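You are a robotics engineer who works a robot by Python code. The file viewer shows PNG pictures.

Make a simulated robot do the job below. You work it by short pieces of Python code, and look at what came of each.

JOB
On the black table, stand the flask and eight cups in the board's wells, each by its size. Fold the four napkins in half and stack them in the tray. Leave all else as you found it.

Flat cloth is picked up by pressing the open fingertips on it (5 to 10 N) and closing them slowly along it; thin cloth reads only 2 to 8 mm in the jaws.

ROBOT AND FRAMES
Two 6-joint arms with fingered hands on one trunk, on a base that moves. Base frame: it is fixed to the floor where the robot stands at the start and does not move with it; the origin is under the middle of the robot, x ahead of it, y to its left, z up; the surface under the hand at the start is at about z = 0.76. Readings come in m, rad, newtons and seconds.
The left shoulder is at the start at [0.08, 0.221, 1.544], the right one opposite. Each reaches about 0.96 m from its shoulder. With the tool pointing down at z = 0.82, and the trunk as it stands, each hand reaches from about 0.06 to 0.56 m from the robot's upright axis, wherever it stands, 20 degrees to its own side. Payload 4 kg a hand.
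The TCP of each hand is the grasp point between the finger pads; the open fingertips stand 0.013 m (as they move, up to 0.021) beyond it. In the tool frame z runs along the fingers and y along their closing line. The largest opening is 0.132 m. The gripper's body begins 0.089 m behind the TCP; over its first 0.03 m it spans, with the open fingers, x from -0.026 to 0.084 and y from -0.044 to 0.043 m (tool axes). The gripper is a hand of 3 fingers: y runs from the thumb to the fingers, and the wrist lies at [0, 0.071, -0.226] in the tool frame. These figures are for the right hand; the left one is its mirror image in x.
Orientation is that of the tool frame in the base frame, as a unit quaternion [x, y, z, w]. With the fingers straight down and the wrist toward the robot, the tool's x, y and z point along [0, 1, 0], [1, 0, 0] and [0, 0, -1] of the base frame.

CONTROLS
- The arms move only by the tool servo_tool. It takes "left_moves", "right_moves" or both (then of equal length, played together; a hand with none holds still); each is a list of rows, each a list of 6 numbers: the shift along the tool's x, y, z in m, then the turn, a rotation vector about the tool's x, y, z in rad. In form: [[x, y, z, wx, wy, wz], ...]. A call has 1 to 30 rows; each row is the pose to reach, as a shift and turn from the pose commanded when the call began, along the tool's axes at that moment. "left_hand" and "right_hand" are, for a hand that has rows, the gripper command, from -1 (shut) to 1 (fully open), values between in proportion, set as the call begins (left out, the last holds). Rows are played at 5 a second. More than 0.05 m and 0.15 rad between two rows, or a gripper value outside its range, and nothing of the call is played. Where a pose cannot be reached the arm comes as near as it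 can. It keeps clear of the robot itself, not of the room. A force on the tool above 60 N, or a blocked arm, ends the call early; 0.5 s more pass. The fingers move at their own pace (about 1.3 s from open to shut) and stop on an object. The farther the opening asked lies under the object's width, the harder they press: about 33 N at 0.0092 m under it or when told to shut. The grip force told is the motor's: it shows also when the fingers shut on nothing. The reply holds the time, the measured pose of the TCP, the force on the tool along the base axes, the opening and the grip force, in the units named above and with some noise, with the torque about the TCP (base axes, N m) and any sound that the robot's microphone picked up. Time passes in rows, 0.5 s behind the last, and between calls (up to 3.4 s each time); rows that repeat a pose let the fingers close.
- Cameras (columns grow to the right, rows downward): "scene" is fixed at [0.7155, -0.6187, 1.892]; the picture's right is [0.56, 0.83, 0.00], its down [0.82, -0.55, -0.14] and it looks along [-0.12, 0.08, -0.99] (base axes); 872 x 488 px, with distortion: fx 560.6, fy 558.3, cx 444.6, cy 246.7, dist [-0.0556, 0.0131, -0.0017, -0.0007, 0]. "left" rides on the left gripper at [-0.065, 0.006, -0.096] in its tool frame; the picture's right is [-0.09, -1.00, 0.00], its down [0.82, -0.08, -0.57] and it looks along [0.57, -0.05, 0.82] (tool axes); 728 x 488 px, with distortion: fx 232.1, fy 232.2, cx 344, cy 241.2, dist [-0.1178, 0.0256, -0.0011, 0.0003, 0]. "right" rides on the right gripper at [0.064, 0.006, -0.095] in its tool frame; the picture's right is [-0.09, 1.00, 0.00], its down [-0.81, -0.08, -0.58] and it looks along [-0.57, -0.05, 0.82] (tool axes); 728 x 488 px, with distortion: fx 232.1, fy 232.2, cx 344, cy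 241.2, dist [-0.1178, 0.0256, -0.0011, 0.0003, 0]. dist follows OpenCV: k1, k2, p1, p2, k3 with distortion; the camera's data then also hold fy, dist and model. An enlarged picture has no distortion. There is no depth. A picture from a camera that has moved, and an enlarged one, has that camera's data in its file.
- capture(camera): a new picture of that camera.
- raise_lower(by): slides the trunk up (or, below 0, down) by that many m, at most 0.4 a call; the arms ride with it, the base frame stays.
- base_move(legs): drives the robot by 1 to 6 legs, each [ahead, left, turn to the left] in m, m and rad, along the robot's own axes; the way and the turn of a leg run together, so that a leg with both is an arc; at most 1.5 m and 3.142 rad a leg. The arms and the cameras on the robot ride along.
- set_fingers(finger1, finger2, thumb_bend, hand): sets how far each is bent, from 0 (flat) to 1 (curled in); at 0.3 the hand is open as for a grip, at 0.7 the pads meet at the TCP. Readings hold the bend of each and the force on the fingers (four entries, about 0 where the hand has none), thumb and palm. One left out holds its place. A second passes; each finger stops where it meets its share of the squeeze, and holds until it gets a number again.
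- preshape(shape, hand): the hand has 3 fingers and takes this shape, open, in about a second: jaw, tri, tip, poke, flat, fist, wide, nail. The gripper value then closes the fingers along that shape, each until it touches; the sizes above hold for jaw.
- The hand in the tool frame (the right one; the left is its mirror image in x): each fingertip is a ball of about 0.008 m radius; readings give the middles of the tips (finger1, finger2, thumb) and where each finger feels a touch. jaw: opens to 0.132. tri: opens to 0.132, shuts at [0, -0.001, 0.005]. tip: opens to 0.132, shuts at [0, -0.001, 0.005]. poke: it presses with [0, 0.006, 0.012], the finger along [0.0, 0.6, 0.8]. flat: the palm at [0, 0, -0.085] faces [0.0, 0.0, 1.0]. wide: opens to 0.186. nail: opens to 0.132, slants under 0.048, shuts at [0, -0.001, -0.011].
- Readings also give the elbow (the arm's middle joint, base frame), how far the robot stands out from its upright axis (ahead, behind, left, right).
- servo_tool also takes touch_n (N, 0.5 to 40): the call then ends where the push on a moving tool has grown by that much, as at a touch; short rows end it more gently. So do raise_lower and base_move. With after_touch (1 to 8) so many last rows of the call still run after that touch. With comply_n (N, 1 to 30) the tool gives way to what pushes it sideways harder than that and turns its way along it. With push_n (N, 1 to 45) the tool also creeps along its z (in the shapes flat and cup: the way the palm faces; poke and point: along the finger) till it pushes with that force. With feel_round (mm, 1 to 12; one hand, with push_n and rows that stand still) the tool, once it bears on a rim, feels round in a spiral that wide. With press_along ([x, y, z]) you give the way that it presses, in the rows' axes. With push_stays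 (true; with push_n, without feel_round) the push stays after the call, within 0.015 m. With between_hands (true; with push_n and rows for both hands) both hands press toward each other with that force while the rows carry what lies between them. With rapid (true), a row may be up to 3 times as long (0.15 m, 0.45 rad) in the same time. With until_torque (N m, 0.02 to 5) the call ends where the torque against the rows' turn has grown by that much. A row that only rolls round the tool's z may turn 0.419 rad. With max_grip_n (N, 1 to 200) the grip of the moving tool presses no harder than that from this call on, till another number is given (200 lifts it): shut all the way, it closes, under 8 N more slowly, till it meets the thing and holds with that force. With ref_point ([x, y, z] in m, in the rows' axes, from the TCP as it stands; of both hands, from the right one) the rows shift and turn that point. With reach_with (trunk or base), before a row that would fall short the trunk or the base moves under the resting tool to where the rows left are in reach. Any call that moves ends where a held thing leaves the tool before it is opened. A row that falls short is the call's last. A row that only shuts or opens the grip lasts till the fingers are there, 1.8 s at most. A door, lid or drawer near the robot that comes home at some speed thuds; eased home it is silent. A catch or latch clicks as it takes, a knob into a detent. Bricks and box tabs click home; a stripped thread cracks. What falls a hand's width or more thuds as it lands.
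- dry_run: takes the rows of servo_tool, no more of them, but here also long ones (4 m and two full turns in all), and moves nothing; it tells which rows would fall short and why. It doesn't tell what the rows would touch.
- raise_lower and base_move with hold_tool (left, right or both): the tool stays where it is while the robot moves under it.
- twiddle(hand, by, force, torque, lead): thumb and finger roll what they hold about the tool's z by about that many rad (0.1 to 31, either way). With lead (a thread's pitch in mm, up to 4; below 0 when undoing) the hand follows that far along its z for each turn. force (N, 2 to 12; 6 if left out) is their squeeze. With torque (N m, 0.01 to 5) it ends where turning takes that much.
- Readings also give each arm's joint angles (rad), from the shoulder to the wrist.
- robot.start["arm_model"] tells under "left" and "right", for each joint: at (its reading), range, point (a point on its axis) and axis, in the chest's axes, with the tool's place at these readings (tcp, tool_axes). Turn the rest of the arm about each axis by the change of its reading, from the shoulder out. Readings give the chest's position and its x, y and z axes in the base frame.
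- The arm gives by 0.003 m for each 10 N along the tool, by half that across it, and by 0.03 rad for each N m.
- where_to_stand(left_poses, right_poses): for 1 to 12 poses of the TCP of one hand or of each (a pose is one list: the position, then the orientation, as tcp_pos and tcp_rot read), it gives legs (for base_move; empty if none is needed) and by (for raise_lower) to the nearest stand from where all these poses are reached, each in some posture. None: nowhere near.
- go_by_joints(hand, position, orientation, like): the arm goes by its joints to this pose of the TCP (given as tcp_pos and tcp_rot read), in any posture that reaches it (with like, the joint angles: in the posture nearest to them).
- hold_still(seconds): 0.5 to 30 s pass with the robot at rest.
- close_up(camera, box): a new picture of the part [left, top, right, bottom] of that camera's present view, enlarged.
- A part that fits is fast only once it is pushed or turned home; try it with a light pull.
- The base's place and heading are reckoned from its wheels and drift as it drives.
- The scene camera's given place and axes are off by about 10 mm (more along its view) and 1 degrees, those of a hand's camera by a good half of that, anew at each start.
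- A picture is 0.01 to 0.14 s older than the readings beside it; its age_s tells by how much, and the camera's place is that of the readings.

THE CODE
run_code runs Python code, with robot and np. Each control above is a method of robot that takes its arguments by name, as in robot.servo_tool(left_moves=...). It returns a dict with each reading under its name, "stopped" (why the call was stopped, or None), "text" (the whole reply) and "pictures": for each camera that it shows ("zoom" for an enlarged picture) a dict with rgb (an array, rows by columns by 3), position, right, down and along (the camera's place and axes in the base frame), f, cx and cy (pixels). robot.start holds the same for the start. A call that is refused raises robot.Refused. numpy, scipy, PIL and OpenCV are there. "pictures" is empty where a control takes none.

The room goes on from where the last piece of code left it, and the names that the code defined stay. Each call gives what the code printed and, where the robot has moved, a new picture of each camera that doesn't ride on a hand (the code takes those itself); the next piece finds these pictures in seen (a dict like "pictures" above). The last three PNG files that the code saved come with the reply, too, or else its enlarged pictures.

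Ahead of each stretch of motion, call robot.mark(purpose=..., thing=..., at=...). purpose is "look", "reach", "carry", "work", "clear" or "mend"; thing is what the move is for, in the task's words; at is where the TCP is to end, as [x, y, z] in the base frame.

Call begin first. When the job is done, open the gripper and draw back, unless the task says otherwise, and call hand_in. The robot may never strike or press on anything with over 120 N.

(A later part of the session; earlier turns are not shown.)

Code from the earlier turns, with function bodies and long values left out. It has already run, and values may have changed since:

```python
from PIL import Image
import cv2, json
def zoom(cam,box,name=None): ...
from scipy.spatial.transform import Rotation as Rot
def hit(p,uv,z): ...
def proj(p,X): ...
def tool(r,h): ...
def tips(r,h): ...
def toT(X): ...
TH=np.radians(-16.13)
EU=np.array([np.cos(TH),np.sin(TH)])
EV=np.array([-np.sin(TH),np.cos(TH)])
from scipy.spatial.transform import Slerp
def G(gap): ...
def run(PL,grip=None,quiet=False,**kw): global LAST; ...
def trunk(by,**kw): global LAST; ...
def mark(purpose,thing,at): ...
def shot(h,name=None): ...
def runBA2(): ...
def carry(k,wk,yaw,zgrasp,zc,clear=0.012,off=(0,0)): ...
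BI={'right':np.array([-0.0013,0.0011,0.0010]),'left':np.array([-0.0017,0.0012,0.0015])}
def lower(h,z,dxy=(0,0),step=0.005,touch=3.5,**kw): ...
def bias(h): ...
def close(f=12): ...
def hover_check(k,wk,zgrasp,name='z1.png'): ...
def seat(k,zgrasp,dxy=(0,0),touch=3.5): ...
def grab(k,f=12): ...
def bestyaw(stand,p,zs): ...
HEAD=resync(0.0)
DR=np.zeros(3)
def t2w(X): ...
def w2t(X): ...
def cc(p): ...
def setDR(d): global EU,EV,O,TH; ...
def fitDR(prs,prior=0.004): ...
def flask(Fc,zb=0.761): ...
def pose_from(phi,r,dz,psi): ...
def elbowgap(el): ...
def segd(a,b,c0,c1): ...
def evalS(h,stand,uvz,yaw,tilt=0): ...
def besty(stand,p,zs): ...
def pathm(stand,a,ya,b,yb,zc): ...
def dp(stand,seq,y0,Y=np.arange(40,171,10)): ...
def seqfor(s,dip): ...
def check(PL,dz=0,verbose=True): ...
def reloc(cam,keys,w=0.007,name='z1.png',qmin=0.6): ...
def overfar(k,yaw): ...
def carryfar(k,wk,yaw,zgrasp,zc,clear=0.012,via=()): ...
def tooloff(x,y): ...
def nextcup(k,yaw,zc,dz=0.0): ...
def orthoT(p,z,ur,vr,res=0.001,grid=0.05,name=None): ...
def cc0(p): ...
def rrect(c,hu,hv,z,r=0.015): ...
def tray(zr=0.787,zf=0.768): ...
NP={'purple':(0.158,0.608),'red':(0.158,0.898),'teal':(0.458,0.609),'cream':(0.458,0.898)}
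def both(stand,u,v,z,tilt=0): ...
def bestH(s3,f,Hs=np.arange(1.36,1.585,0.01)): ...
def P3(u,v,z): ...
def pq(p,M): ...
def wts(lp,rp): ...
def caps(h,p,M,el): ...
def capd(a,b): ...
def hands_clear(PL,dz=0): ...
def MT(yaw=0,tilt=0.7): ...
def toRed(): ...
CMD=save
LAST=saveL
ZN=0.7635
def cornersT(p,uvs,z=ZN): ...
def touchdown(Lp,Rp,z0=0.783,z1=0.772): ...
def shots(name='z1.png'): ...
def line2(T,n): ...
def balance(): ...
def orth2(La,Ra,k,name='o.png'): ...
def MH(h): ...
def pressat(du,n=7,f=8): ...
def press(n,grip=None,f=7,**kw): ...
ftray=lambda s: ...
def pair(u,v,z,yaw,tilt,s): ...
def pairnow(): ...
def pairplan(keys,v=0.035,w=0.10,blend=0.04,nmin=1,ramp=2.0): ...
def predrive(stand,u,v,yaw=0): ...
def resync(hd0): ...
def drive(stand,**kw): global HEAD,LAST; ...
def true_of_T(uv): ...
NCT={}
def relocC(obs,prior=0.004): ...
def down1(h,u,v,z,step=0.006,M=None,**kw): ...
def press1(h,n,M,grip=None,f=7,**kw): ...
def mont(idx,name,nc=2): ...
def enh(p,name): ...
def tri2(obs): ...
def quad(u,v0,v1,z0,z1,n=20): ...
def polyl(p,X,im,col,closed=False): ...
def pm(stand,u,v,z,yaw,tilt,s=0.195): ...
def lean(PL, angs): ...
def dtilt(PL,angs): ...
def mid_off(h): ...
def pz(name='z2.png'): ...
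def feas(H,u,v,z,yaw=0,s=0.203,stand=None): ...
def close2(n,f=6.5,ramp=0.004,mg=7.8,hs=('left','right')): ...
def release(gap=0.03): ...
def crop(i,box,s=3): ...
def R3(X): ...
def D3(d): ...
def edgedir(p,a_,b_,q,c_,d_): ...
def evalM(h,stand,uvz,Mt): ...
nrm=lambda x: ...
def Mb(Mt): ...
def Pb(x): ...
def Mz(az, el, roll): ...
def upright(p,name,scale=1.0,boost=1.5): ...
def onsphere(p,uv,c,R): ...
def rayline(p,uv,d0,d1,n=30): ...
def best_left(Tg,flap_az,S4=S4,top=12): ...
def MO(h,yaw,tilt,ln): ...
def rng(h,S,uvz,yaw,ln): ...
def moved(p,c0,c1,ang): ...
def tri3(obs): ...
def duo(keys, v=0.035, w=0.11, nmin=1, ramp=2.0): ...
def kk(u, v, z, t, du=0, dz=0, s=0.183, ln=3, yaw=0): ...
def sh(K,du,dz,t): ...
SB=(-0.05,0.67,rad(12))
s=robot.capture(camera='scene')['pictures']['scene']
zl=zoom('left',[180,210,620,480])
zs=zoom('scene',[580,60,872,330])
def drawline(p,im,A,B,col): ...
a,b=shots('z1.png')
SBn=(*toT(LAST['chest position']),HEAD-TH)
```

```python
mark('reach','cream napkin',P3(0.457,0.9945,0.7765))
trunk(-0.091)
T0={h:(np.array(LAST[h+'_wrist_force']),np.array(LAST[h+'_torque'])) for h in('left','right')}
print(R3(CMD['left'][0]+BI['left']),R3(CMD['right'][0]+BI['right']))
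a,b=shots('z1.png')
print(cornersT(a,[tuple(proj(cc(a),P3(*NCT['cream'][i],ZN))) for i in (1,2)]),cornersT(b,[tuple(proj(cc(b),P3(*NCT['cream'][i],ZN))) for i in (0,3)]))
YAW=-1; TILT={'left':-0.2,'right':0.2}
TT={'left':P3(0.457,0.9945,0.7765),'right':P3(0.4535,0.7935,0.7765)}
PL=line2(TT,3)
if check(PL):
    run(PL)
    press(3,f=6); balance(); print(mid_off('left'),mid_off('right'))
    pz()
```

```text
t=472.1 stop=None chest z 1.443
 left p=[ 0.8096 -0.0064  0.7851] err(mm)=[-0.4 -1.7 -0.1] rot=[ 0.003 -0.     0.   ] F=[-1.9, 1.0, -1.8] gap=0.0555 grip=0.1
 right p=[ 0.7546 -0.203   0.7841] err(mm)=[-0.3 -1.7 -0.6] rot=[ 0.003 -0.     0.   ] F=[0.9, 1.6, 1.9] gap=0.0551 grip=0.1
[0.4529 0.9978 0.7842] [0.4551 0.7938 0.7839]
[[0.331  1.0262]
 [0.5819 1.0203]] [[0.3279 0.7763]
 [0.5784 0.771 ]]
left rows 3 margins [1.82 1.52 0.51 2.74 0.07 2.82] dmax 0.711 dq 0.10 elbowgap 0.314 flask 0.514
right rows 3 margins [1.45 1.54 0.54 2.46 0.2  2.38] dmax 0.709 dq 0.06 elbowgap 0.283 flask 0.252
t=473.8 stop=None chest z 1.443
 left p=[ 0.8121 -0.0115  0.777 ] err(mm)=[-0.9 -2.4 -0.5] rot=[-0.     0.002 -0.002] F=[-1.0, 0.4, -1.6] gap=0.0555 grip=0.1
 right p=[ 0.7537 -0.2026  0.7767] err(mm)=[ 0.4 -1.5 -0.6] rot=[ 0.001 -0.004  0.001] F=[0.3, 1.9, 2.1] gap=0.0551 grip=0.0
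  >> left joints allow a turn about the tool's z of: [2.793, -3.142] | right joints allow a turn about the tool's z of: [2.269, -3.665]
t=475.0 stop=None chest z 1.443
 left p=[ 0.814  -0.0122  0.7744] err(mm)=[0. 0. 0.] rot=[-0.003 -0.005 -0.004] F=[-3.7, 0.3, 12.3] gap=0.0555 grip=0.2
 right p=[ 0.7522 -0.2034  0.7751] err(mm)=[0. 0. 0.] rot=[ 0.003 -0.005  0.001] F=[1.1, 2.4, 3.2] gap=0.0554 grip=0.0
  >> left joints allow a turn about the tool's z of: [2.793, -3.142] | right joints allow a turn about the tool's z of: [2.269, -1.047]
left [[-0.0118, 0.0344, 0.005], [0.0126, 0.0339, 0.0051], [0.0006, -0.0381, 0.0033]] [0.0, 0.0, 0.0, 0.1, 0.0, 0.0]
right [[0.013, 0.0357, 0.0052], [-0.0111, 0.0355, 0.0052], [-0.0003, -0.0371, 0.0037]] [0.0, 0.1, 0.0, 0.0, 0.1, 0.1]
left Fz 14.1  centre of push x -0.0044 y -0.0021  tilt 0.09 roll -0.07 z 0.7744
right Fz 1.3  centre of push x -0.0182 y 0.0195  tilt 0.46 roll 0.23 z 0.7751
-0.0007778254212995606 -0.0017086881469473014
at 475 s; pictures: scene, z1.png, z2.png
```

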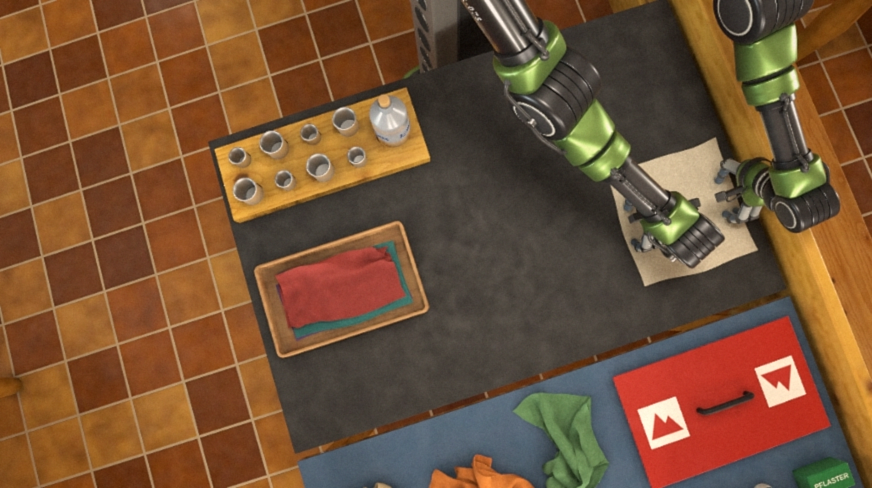

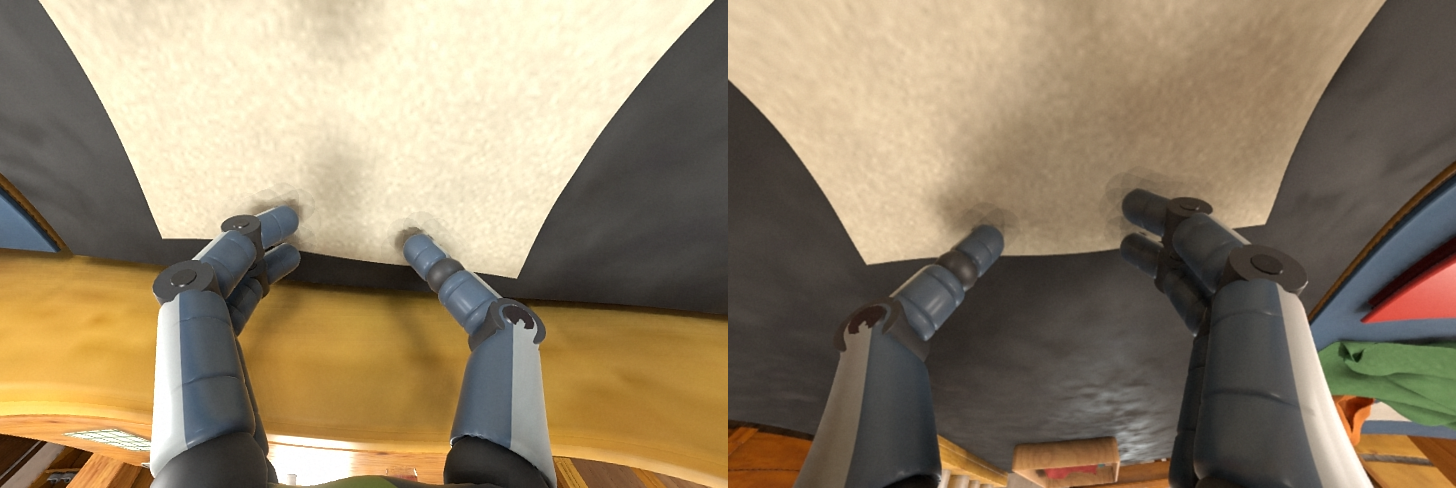

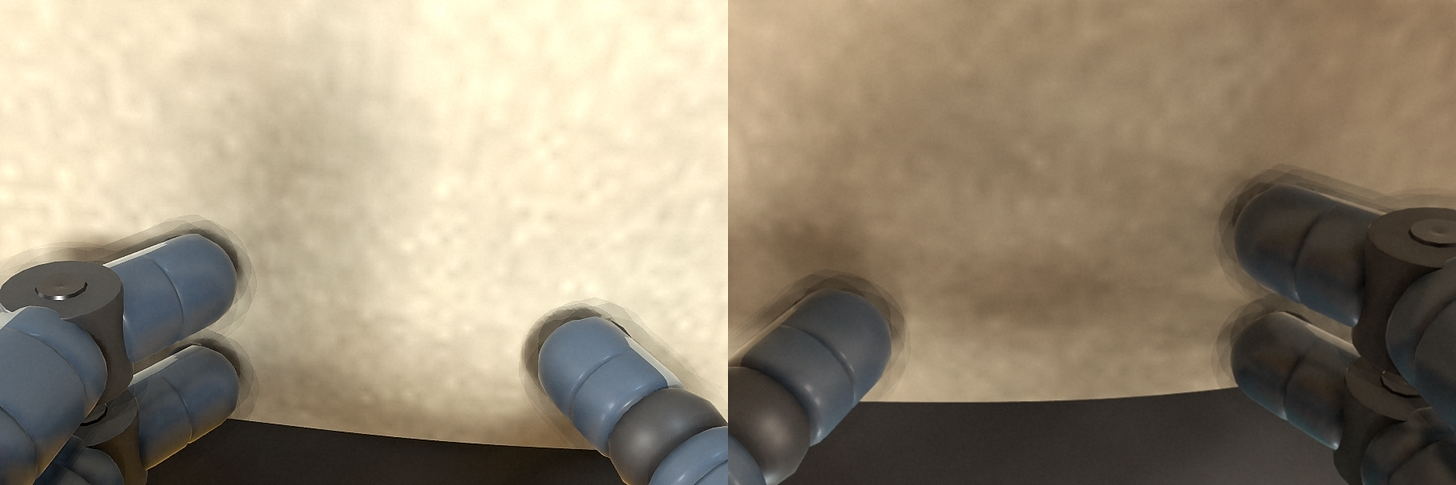

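```python
TILT={'left':-0.2,'right':0.3}
press(4,f=6.5); balance(); print(mid_off('left'),mid_off('right'))
```

```text
t=476.5 stop=None chest z 1.443
 left p=[ 0.8127 -0.0117  0.7753] err(mm)=[0. 0. 0.] rot=[-0.001 -0.006 -0.004] F=[-4.4, 0.6, 4.7] gap=0.0556 grip=0.1
 right p=[ 0.7525 -0.2033  0.7746] err(mm)=[0. 0. 0.] rot=[ 0.002 -0.002 -0.002] F=[0.0, 1.5, 4.5] gap=0.0560 grip=0.1
  >> left joints allow a turn about the tool's z of: [2.793, -3.142] | right joints allow a turn about the tool's z of: [2.269, -3.665]
left [[-0.0114, 0.0373, 0.006], [0.0114, 0.0349, 0.0068], [0.0005, -0.0371, 0.0047]] [0.0, 0.1, 0.1, 0.0, 0.0, 0.0]
right [[0.013, 0.0357, 0.0052], [-0.0111, 0.0355, 0.0052], [-0.0003, -0.0371, 0.0037]] [0.1, 0.0, 0.0, 0.0, 0.0, 0.1]
left Fz 6.5  centre of push x 0.0079 y 0.0172  tilt 0.16 roll 0.02 z 0.7753
right Fz 2.6  centre of push x 0.0169 y 0.0395  tilt 0.39 roll 0.14 z 0.7746
-0.000687542428028598 -0.0014532361122238657
at 476 s; pictures: scene
```

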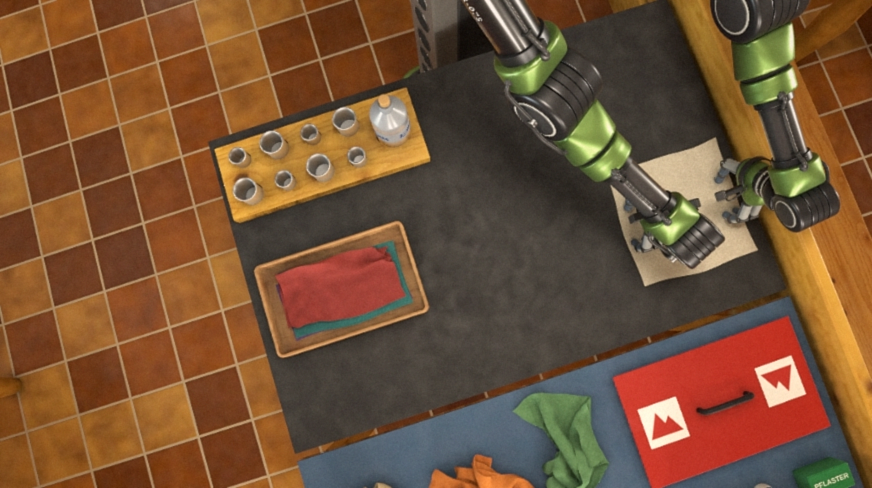

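```python
TILT={'left':-0.05,'right':0.85}
press(3,f=7.2); balance(); print(mid_off('left'),mid_off('right'))
```

```text
t=477.7 stop=None chest z 1.443
 left p=[ 0.8138 -0.012   0.7746] err(mm)=[0. 0. 0.] rot=[-0.001 -0.004 -0.004] F=[-3.7, 0.2, 6.1] gap=0.0569 grip=0.0
 right p=[ 0.7529 -0.2033  0.7746] err(mm)=[0. 0. 0.] rot=[ 0.001 -0.001 -0.002] F=[-0.1, 0.9, 6.2] gap=0.0558 grip=0.2
  >> left joints allow a turn about the tool's z of: [2.793, -3.142] | right joints allow a turn about the tool's z of: [2.269, -3.665]
left [[-0.0116, 0.036, 0.005], [0.0121, 0.036, 0.0053], [-0.0006, -0.0373, 0.0031]] [0.0, 0.0, 0.1, 0.1, 0.0, 0.1]
right [[0.013, 0.0357, 0.0052], [-0.0119, 0.0353, 0.0048], [-0.0003, -0.0371, 0.0037]] [0.0, 0.0, 0.0, 0.1, 2.7, 0.1]
left Fz 7.9  centre of push x 0.0158 y 0.0246  tilt 0.16 roll 0.02 z 0.7746
right Fz 4.3  centre of push x 0.0044 y -0.0009  tilt 0.89 roll 0.05 z 0.7746
0.0002895359484974547 -0.001085570553488735
at 478 s; pictures: scene
```

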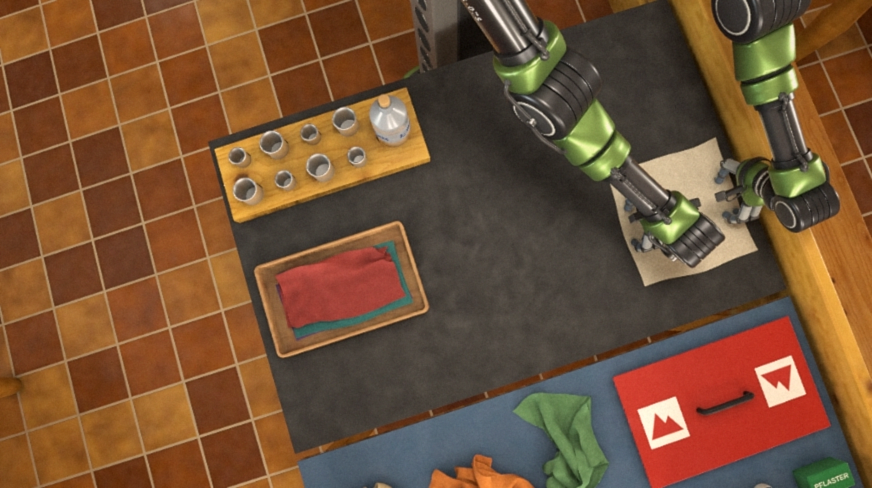

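```python
TILT={'left':0.4,'right':0.85}
mark('work','cream napkin',TT['left'])
close2(21,f=6.8); pz()
a,b=shots('z1.png'); orth2(a,b,'cream','z3.png')
```

```text
t=482.5 stop=None chest z 1.443
 left p=[ 0.8164 -0.0129  0.7736] err(mm)=[0. 0. 0.] rot=[ 0.001 -0.009 -0.004] F=[4.1, -1.4, 6.7] gap=0.0150 grip=8.2
 right p=[ 0.753  -0.2026  0.7758] err(mm)=[0. 0. 0.] rot=[0.001 0.002 0.001] F=[-2.1, 2.4, 7.1] gap=0.0000 grip=7.6
  >> left joints allow a turn about the tool's z of: [2.793, -3.142] | right joints allow a turn about the tool's z of: [2.269, -3.665]
left [[-0.0121, 0.009, 0.0036], [0.0123, 0.0139, 0.0038], [-0.0009, -0.0122, 0.0001]] [0.0, 0.0, 0.0, 0.0, 0.0, 0.1]
right [[0.0116, 0.0009, 0.0061], [-0.012, 0.0021, 0.0054], [0.0, -0.0107, 0.0042]] [0.0, 0.0, 0.0, 0.1, 4.5, 0.0]
at 483 s; pictures: scene, z2.png, z1.png, z3.png
```

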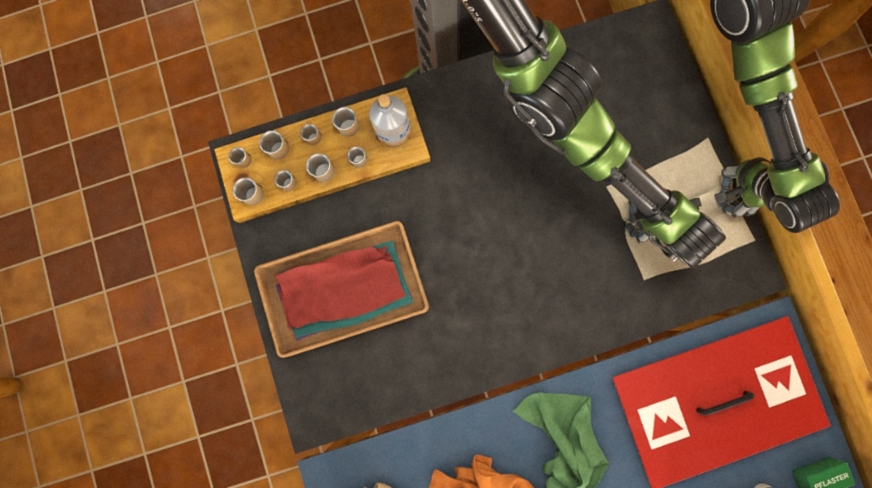

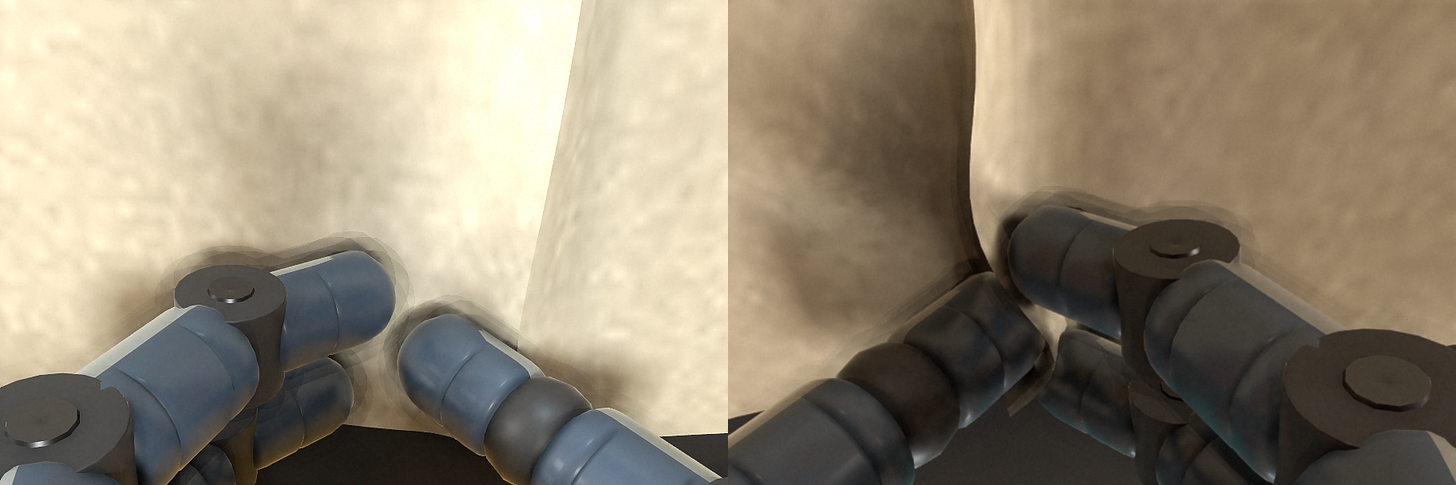

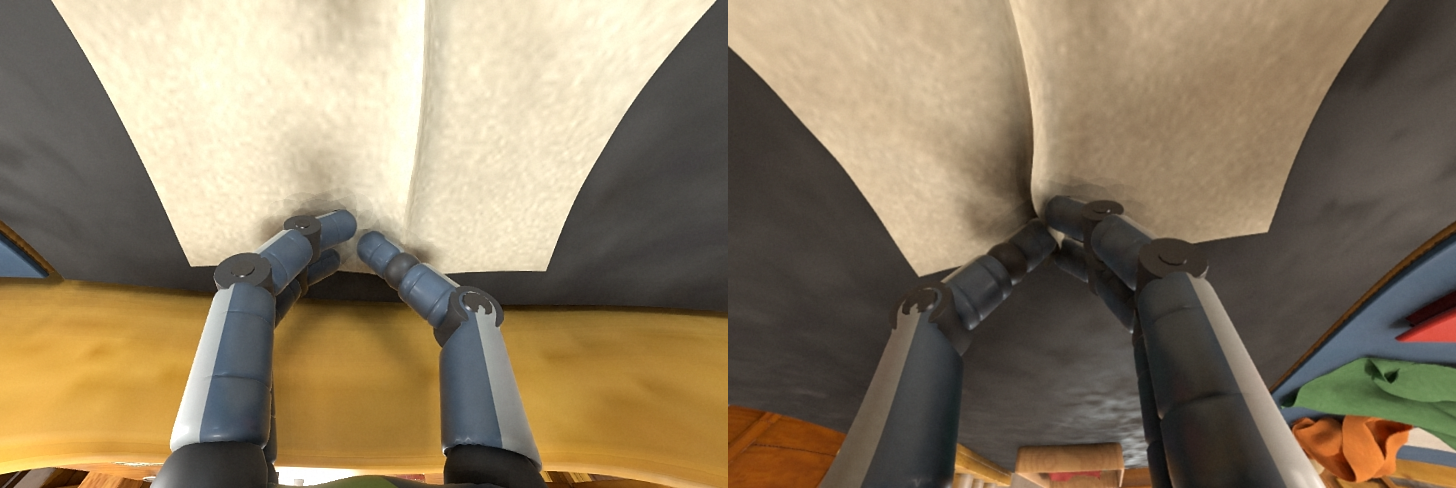

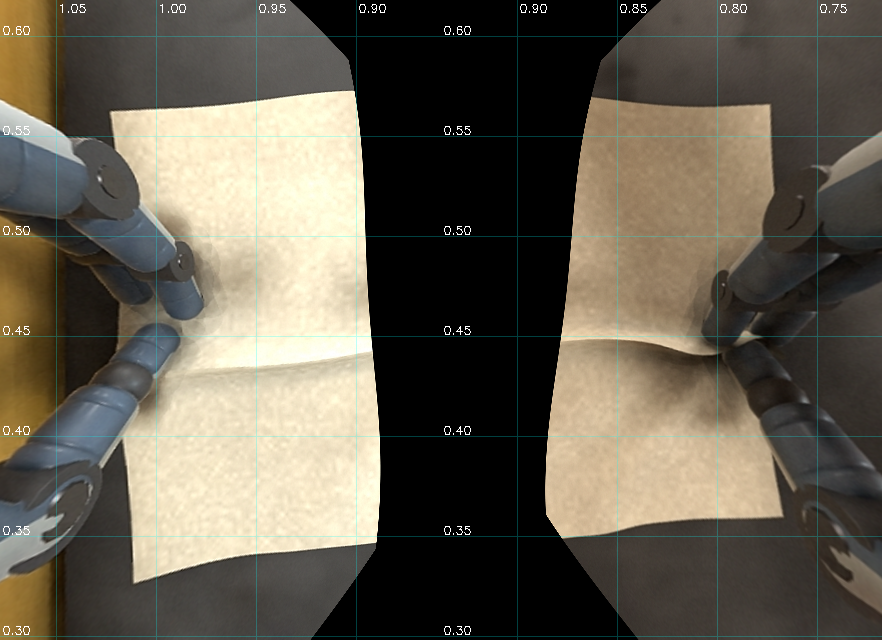

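```python
PL={}
for h in('left','right'):
    p0=CMD[h][0].copy(); zs_=(p0[2],p0[2]+0.001,0.778,0.785,0.792,0.796) if h=='right' else (p0[2]+0.002,0.777,0.781,0.787,0.793,0.796)
    PL[h]=[(np.array([p0[0],p0[1],z_]),MT(-1,t_)) for z_,t_ in zip(zs_,(TILT[h],TILT[h],1,2,3,4))]
if check(PL):
    mark('mend','cream napkin, pinch again',PL['left'][-1][0])
    run(PL,grip={'left':G(0.02),'right':G(0.028)})
    pz(); a,b=shots('z1.png'); orth2(a,b,'cream','z3.png')
```

```text
left rows 6 margins [1.82 1.52 0.49 2.74 0.03 2.8 ] dmax 0.712 dq 0.09 elbowgap 0.300 flask 0.505
right rows 6 margins [1.45 1.53 0.53 2.47 0.15 2.34] dmax 0.710 dq 0.09 elbowgap 0.266 flask 0.230
t=485.6 stop=None chest z 1.443
 left p=[ 0.8118 -0.0113  0.7947] err(mm)=[-1.2 -2.2 -1.3] rot=[ 0.004  0.002 -0.003] F=[-1.3, 0.3, -2.6] gap=0.0201 grip=0.0
 right p=[ 0.7529 -0.2027  0.7963] err(mm)=[-0.4 -1.6  0.3] rot=[ 0.001 -0.    -0.001] F=[0.5, 1.8, 1.7] gap=0.0294 grip=0.1
  >> left joints allow a turn about the tool's z of: [2.793, -3.142] | right joints allow a turn about the tool's z of: [2.269, -3.665]
at 486 s; pictures: scene, z2.png, z1.png, z3.png
```

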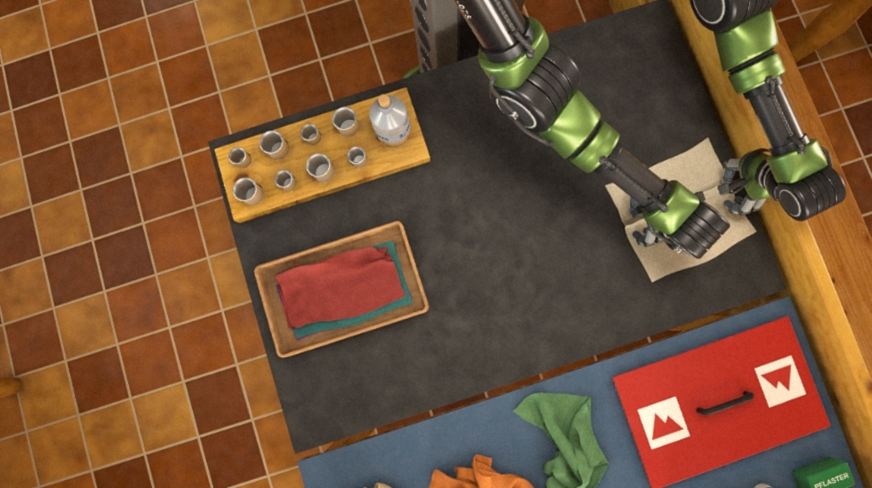

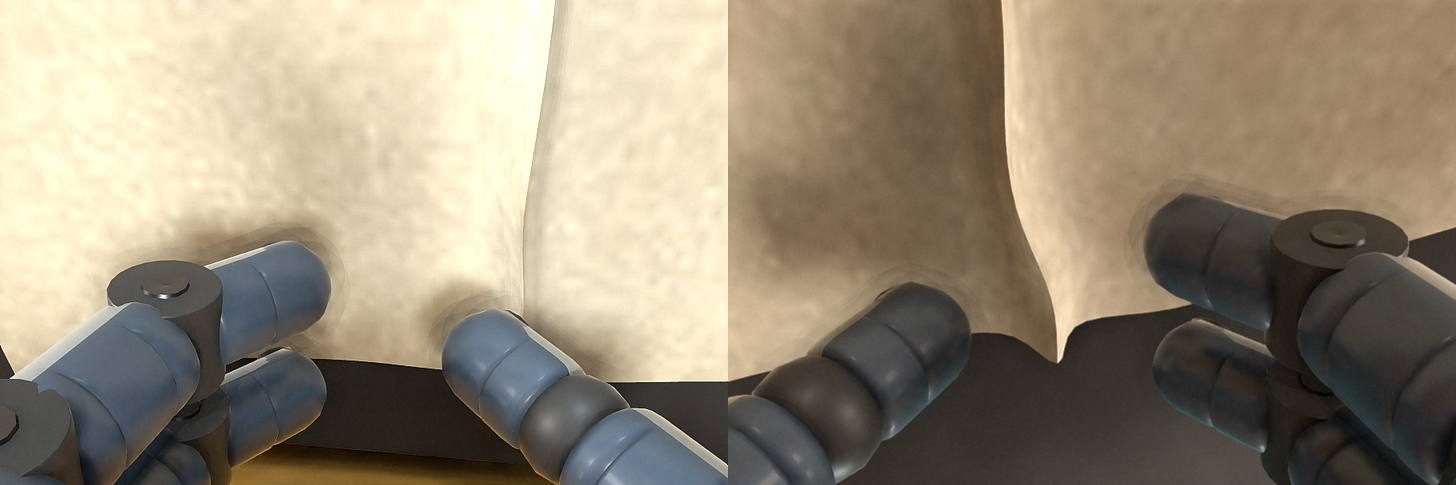

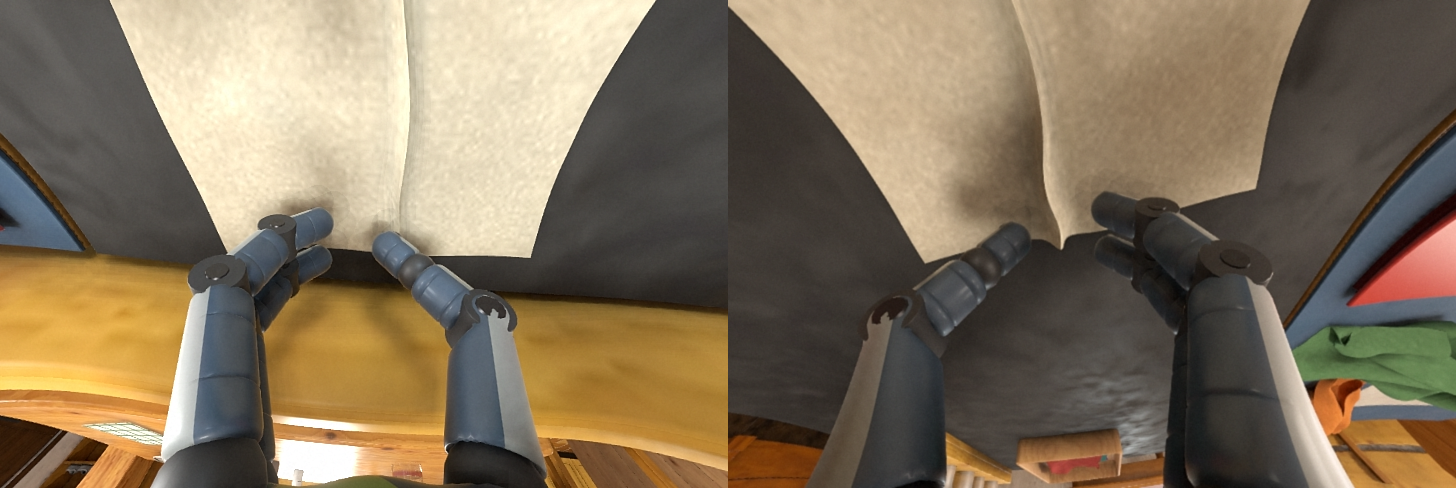

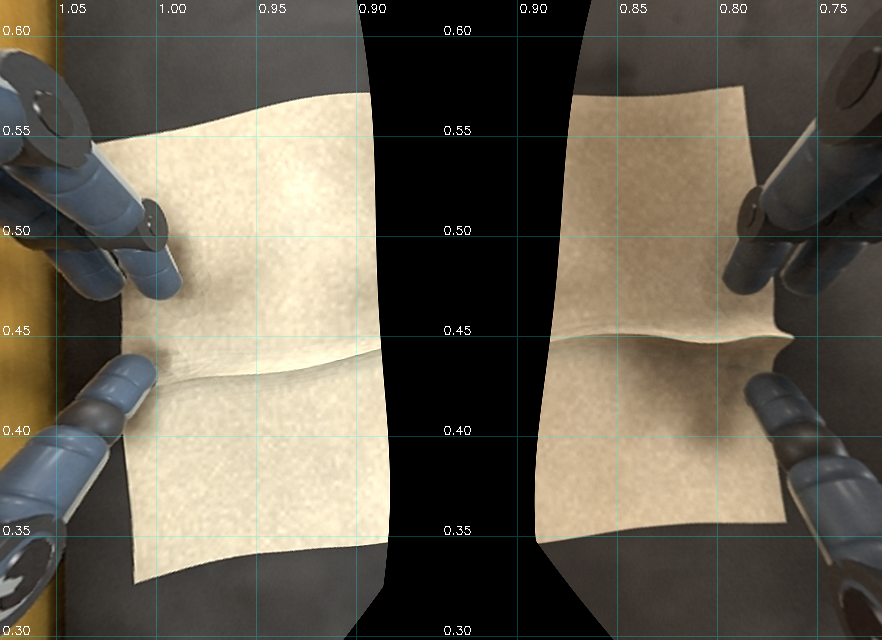

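```python
zl=zoom('left',[330,120,480,290]); zl['cam']='left'; Image.fromarray((255*(zl['rgb']/255.)**(2.2)).astype(np.uint8)).save('z1.png')
zs=zoom('scene',[670,130,770,260],'z2.png'); zs['cam']='scene'
print(cornersT(a,[(531,257)]),cornersT(b,[(195,262),(527,189)]))
```

```text
[[0.3263 1.011 ]] [[0.3572 0.7655]
 [0.5751 0.7873]]
at 486 s; pictures: z1.png, z2.png
```

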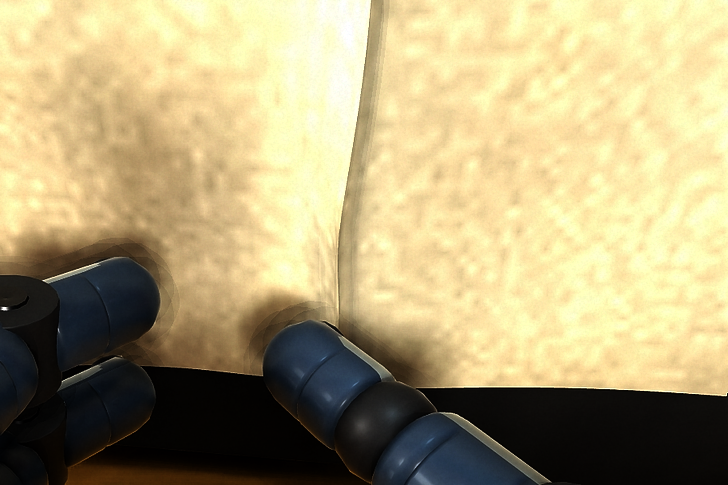

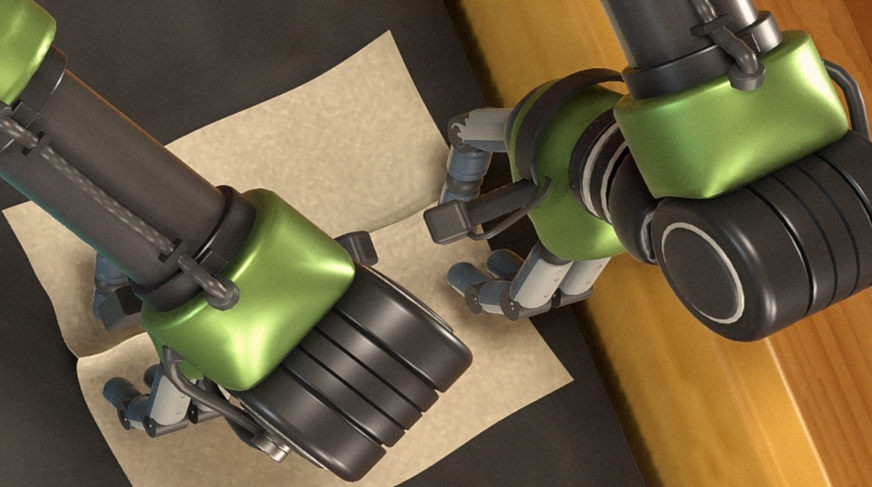

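```python
print(toT(hit(cc(zs),(573,380),ZN)),toT(hit(cc(zs),(389,31),ZN)))
YAW=5; TILT={'left':0.2,'right':0.6}
T0={h:(np.array(LAST[h+'_wrist_force']),np.array(LAST[h+'_torque'])) for h in('left','right')}
TT={'left':P3(0.4385,0.9935,0.7765)+[0.001,0.002,0],'right':P3(0.4635,0.798,0.7765)+[0.0003,0.0015,0]}
PL={}
for h in TT:
    p0,M0=CMD[h]; p1=TT[h]-BI[h]; sl=Slerp([0,1],Rot.from_matrix([M0,MH(h)]))
    PL[h]=[(p0+(p1-p0)*[f,f,g],sl(r_).as_matrix()) for f,g,r_ in ((0.4,0,0.3),(0.8,0.15,0.6),(1,0.5,0.85),(1,0.85,1),(1,1,1))]
if check(PL) and hands_clear(PL):
    mark('mend','cream napkin, pinch again',TT['left'])
    run(PL,grip={'left':G(0.036),'right':G(0.039)})
    press(3,f=5.5); balance(); print(toT(tips(LAST,'left')),toT(tips(LAST,'right')))
    pz()
```

```text
[0.5469 1.0323] [0.328  1.0108]
left rows 5 margins [ 1.83  1.63  0.7   2.76 -0.01  2.83] dmax 0.696 dq 0.06 elbowgap 0.297 flask 0.504
right rows 5 margins [1.45 1.41 0.3  2.49 0.15 2.38] dmax 0.720 dq 0.14 elbowgap 0.276 flask 0.244
hand-hand 0.026  hand-flask 0.251  zmin 0.777 vmax 0.996
t=487.9 stop=None chest z 1.443
 left p=[ 0.7953 -0.0048  0.7761] err(mm)=[-0.7 -2.  -1.4] rot=[ 0.003 -0.005  0.002] F=[-1.4, 0.7, -2.4] gap=0.0348 grip=0.1
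 right p=[ 0.764  -0.2     0.7778] err(mm)=[-0.5 -1.9  0.5] rot=[ 0.004 -0.001 -0.003] F=[0.5, 2.2, 1.7] gap=0.0391 grip=0.0
  >> left joints allow a turn about the tool's z of: [2.793, -3.142] | right joints allow a turn about the tool's z of: [2.443, -0.175]
t=488.9 stop=None chest z 1.443
 left p=[ 0.7958 -0.0049  0.7747] err(mm)=[0. 0. 0.] rot=[0.003 0.    0.002] F=[-3.0, 0.6, 8.2] gap=0.0369 grip=0.2
 right p=[ 0.7637 -0.2002  0.7754] err(mm)=[0. 0. 0.] rot=[ 0.004 -0.001 -0.003] F=[0.6, 1.7, 2.5] gap=0.0391 grip=0.1
  >> left joints allow a turn about the tool's z of: [2.793, -3.142] | right joints allow a turn about the tool's z of: [2.443, 0.0]
left [[-0.012, 0.0251, 0.005], [0.0113, 0.0247, 0.0058], [0.0006, -0.027, 0.0045]] [0.0, 0.0, 0.0, 0.1, 0.0, 0.0]
right [[0.0118, 0.0264, 0.0045], [-0.0114, 0.0267, 0.0052], [0.0004, -0.029, 0.0036]] [0.1, 0.1, 0.0, 0.0, 0.0, 0.1]
left Fz 10.8  centre of push x -0.0014 y -0.0099  tilt 0.15 roll 0.18 z 0.7747
right Fz 0.8  centre of push x 0.0285 y 0.0051  tilt 0.63 roll 0.23 z 0.7754
[[0.4647 0.9843]
 [0.4623 1.0075]
 [0.4117 0.9922]] [[0.488  0.8116]
 [0.4903 0.7885]
 [0.4338 0.7955]]
at 489 s; pictures: scene, z2.png
```

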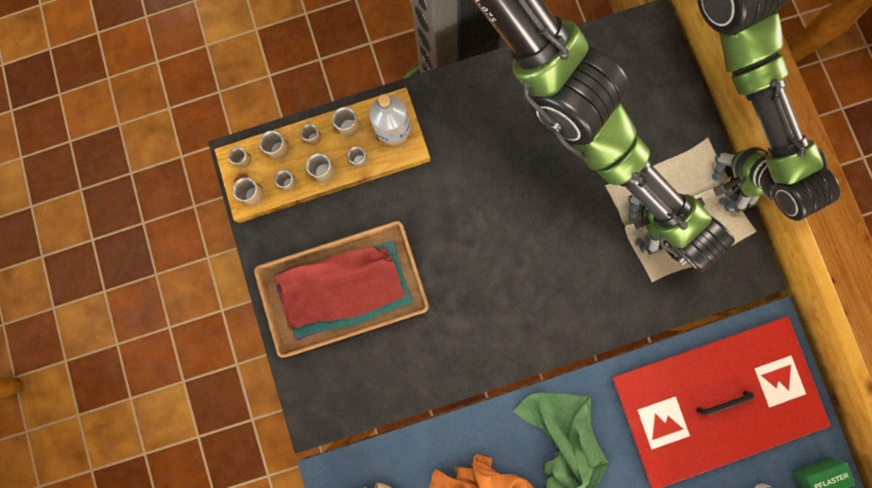

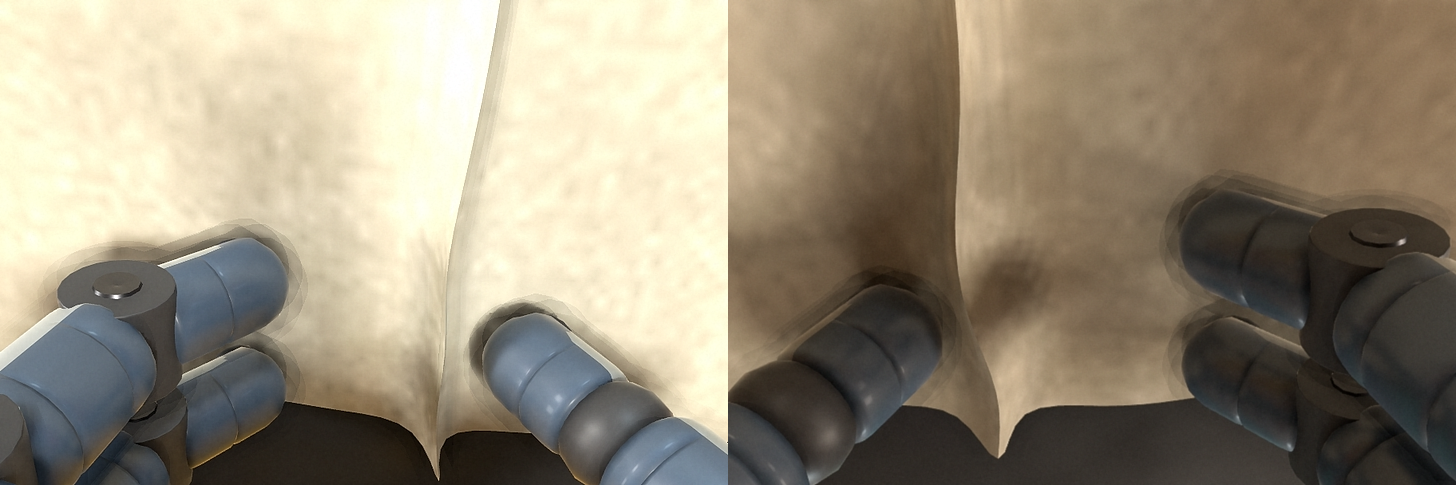

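```python
def pressH(h,n,M,f,grip=None,ramp=0.0,**kw):
    p0=CMD[h][0].copy()
    r=run({h:[(p0-[0,0,ramp*min(1,(i+1)/(n*0.75))],M) for i in range(n)]},grip=None if grip is None else {h:grip},push_n=f,**kw)
    p,Mm=tool(r,h)
    CMD[h]=(p-BI[h]*[1,1,0],Mm) if (r['stopped'] and 'measured' in r['stopped']) else (np.array([*p0[:2],p[2]-0.0003*4]),M)
    print(h,r[h+'_fingertips']); return r
MRc=MT(-2,0.7)
CMD['right']=(CMD['right'][0]+np.r_[EV*0.001+EU*0.0,0.0],CMD['right'][1])
print(check({'right':[(np.array([*CMD['right'][0][:2],0.772]),MRc)]}))
pressH('right',4,MRc,6.8); balance(); print(toT(tips(LAST,'right')))
```

```text
right rows 1 margins [1.46 1.4  0.26 2.47 0.38 2.44] dmax 0.721 dq 0.00 elbowgap 0.329 flask 0.319
True
t=489.9 stop=None chest z 1.443
 right p=[ 0.7637 -0.2001  0.7747] err(mm)=[0. 0. 0.] rot=[0.004 0.002 0.001] F=[0.4, 2.3, 6.8] gap=0.0396 grip=0.1
  >> right joints allow a turn about the tool's z of: [2.269, -0.175]
right [[0.0118, 0.0264, 0.0045], [-0.0114, 0.0267, 0.0052], [0.0004, -0.0277, 0.0032]]
left Fz 11.4  centre of push x -0.0093 y -0.0056  tilt 0.31 roll 0.19 z 0.7751
right Fz 5.1  centre of push x 0.0033 y 0.0073  tilt 0.55 roll 0.17 z 0.7747
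[[0.4894 0.8086]
 [0.489  0.7854]
 [0.435  0.799 ]]
at 490 s; pictures: scene
```

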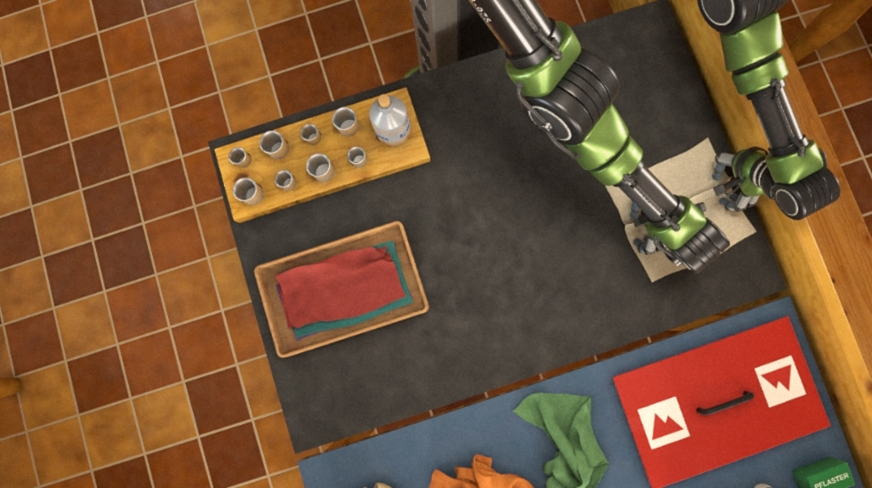

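```python
mark('work','cream napkin',TT['right'])
pressH('right',15,MT(-2,0.8),6.7,grip=-1,ramp=0.001,max_grip_n=7.8)
pz(); a,b=shots('z1.png'); orth2(a,b,'cream','z3.png')
```

```text
t=493.5 stop=None chest z 1.443
 right p=[ 0.764  -0.2002  0.774 ] err(mm)=[0. 0. 0.] rot=[ 0.002 -0.001 -0.002] F=[-0.5, 0.3, 7.0] gap=0.0047 grip=7.9
  >> right joints allow a turn about the tool's z of: [2.269, -0.175]
right [[0.0117, 0.0181, 0.0036], [-0.0123, 0.0151, 0.0037], [0.0004, -0.0005, 0.0031]]
at 494 s; pictures: scene, z2.png, z1.png, z3.png
```

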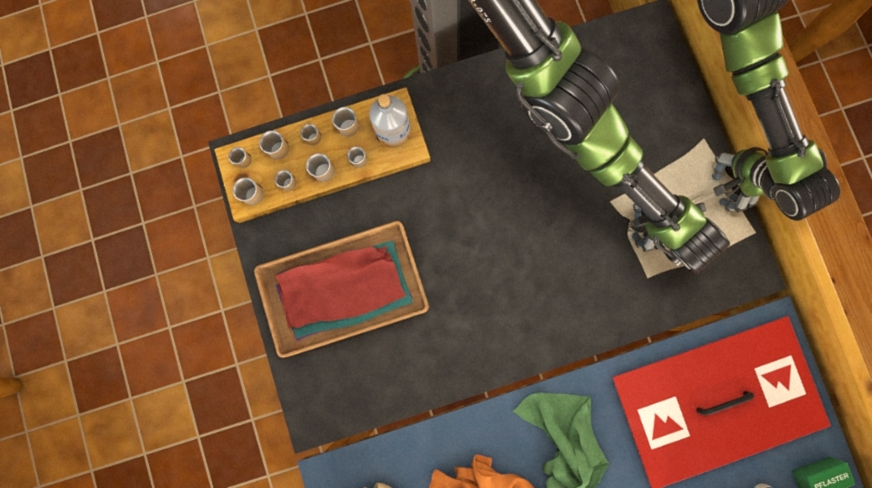

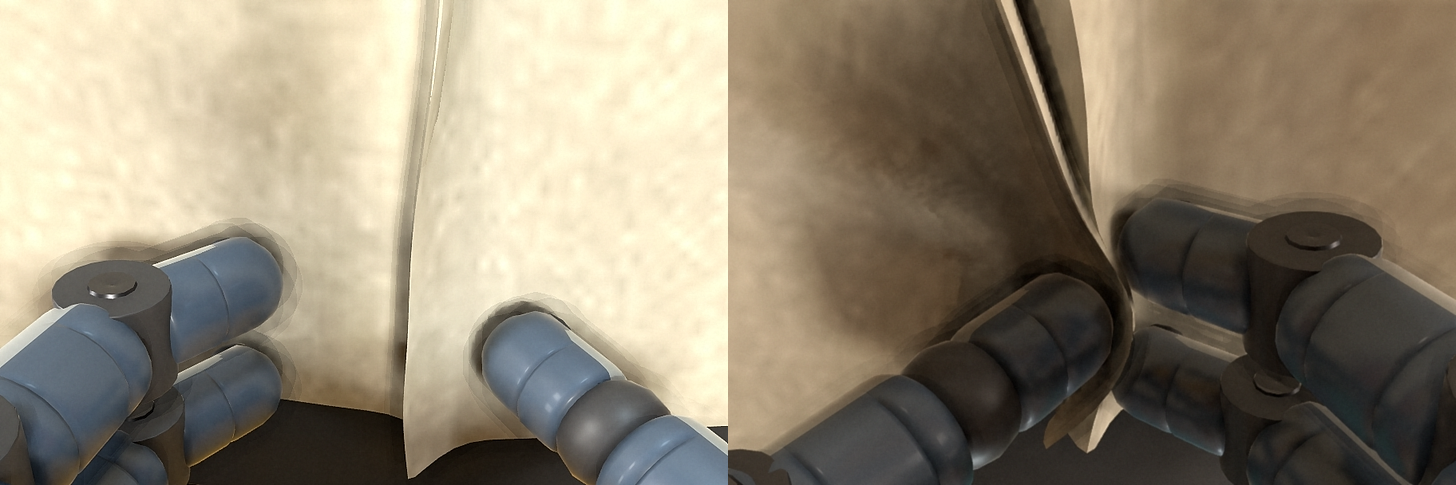

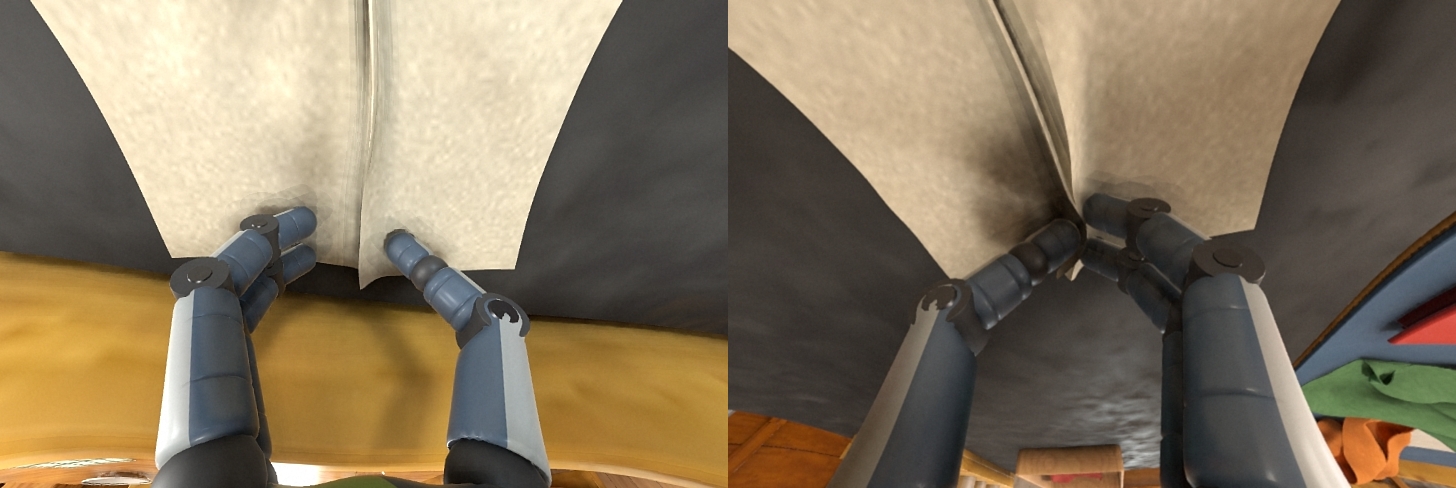

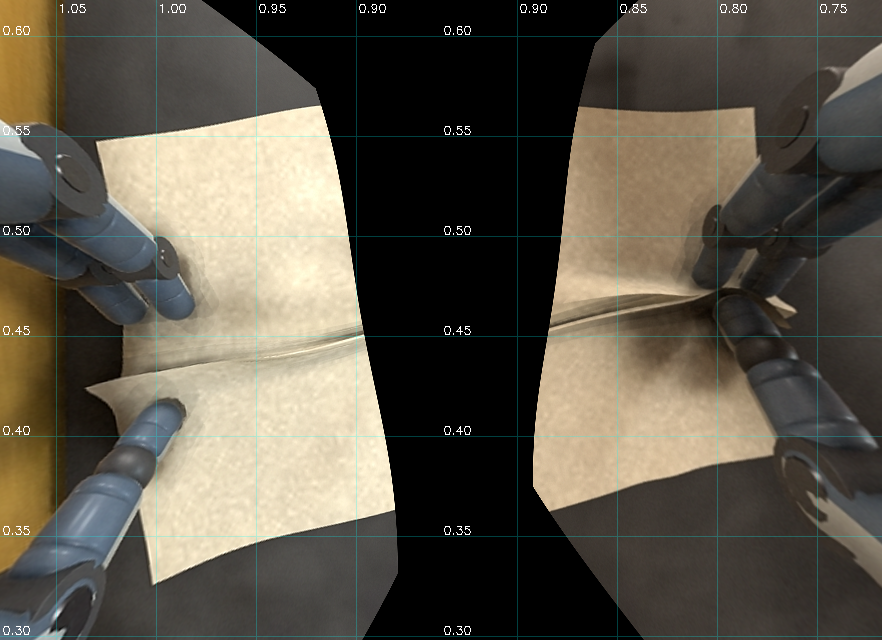

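```python
SB4=(*SBn,1.443)
def rngf(h,S,uvz,yaw=0,ln=0):
    ok=[t for t in range(-4,41,1) if evalM(h,S,uvz,MO(h,yaw,t,ln))[0]>0.03]
    return (ok[0],ok[-1]) if ok else None
for h,v_,us in(('left',0.985,(0.40,0.365,0.34,0.32)),('right',0.80,(0.44,0.42,0.37,0.32))):
    print(h,[(u_,rngf(h,SB4,(u_,v_,0.776)),rngf(h,SB4,(u_,v_,0.80))) for u_ in us])
for H in (1.455,1.465,1.475,1.485):
    print(H,[(u_,pm((*SBn,H),u_,0.898,0.7735,0,0,0.203)) for u_ in (0.41,0.42,0.43)])
zs=zoom('scene',[590,125,770,295],'z2.png'); zs['cam']='scene'
orthoT(cc(zs),ZN,(0.28,0.60),(0.73,1.06),res=0.0005,name='z3.png')
```

```text
left [(0.4, (10, 40), (16, 40)), (0.365, (13, 40), (18, 40)), (0.34, (14, 40), (18, 40)), (0.32, (14, 40), (18, 40))]
right [(0.44, (-3, 40), (-4, 40)), (0.42, (-4, 40), (-4, 40)), (0.37, (-4, 40), (1, 40)), (0.32, (-4, 40), (2, 40))]
1.455 [(0.41, (0.04, 0.19)), (0.42, (0.07, 0.17)), (0.43, (0.1, 0.12))]
1.465 [(0.41, (0.08, 0.16)), (0.42, (0.11, 0.11)), (0.43, (0.11, 0.07))]
1.475 [(0.41, (0.13, 0.11)), (0.42, (0.11, 0.06)), (0.43, (0.05, 0.01))]
1.485 [(0.41, (0.11, 0.05)), (0.42, (0.06, 0.01)), (0.43, (-1.0, -1.0))]
at 494 s; pictures: z2.png, z3.png
```

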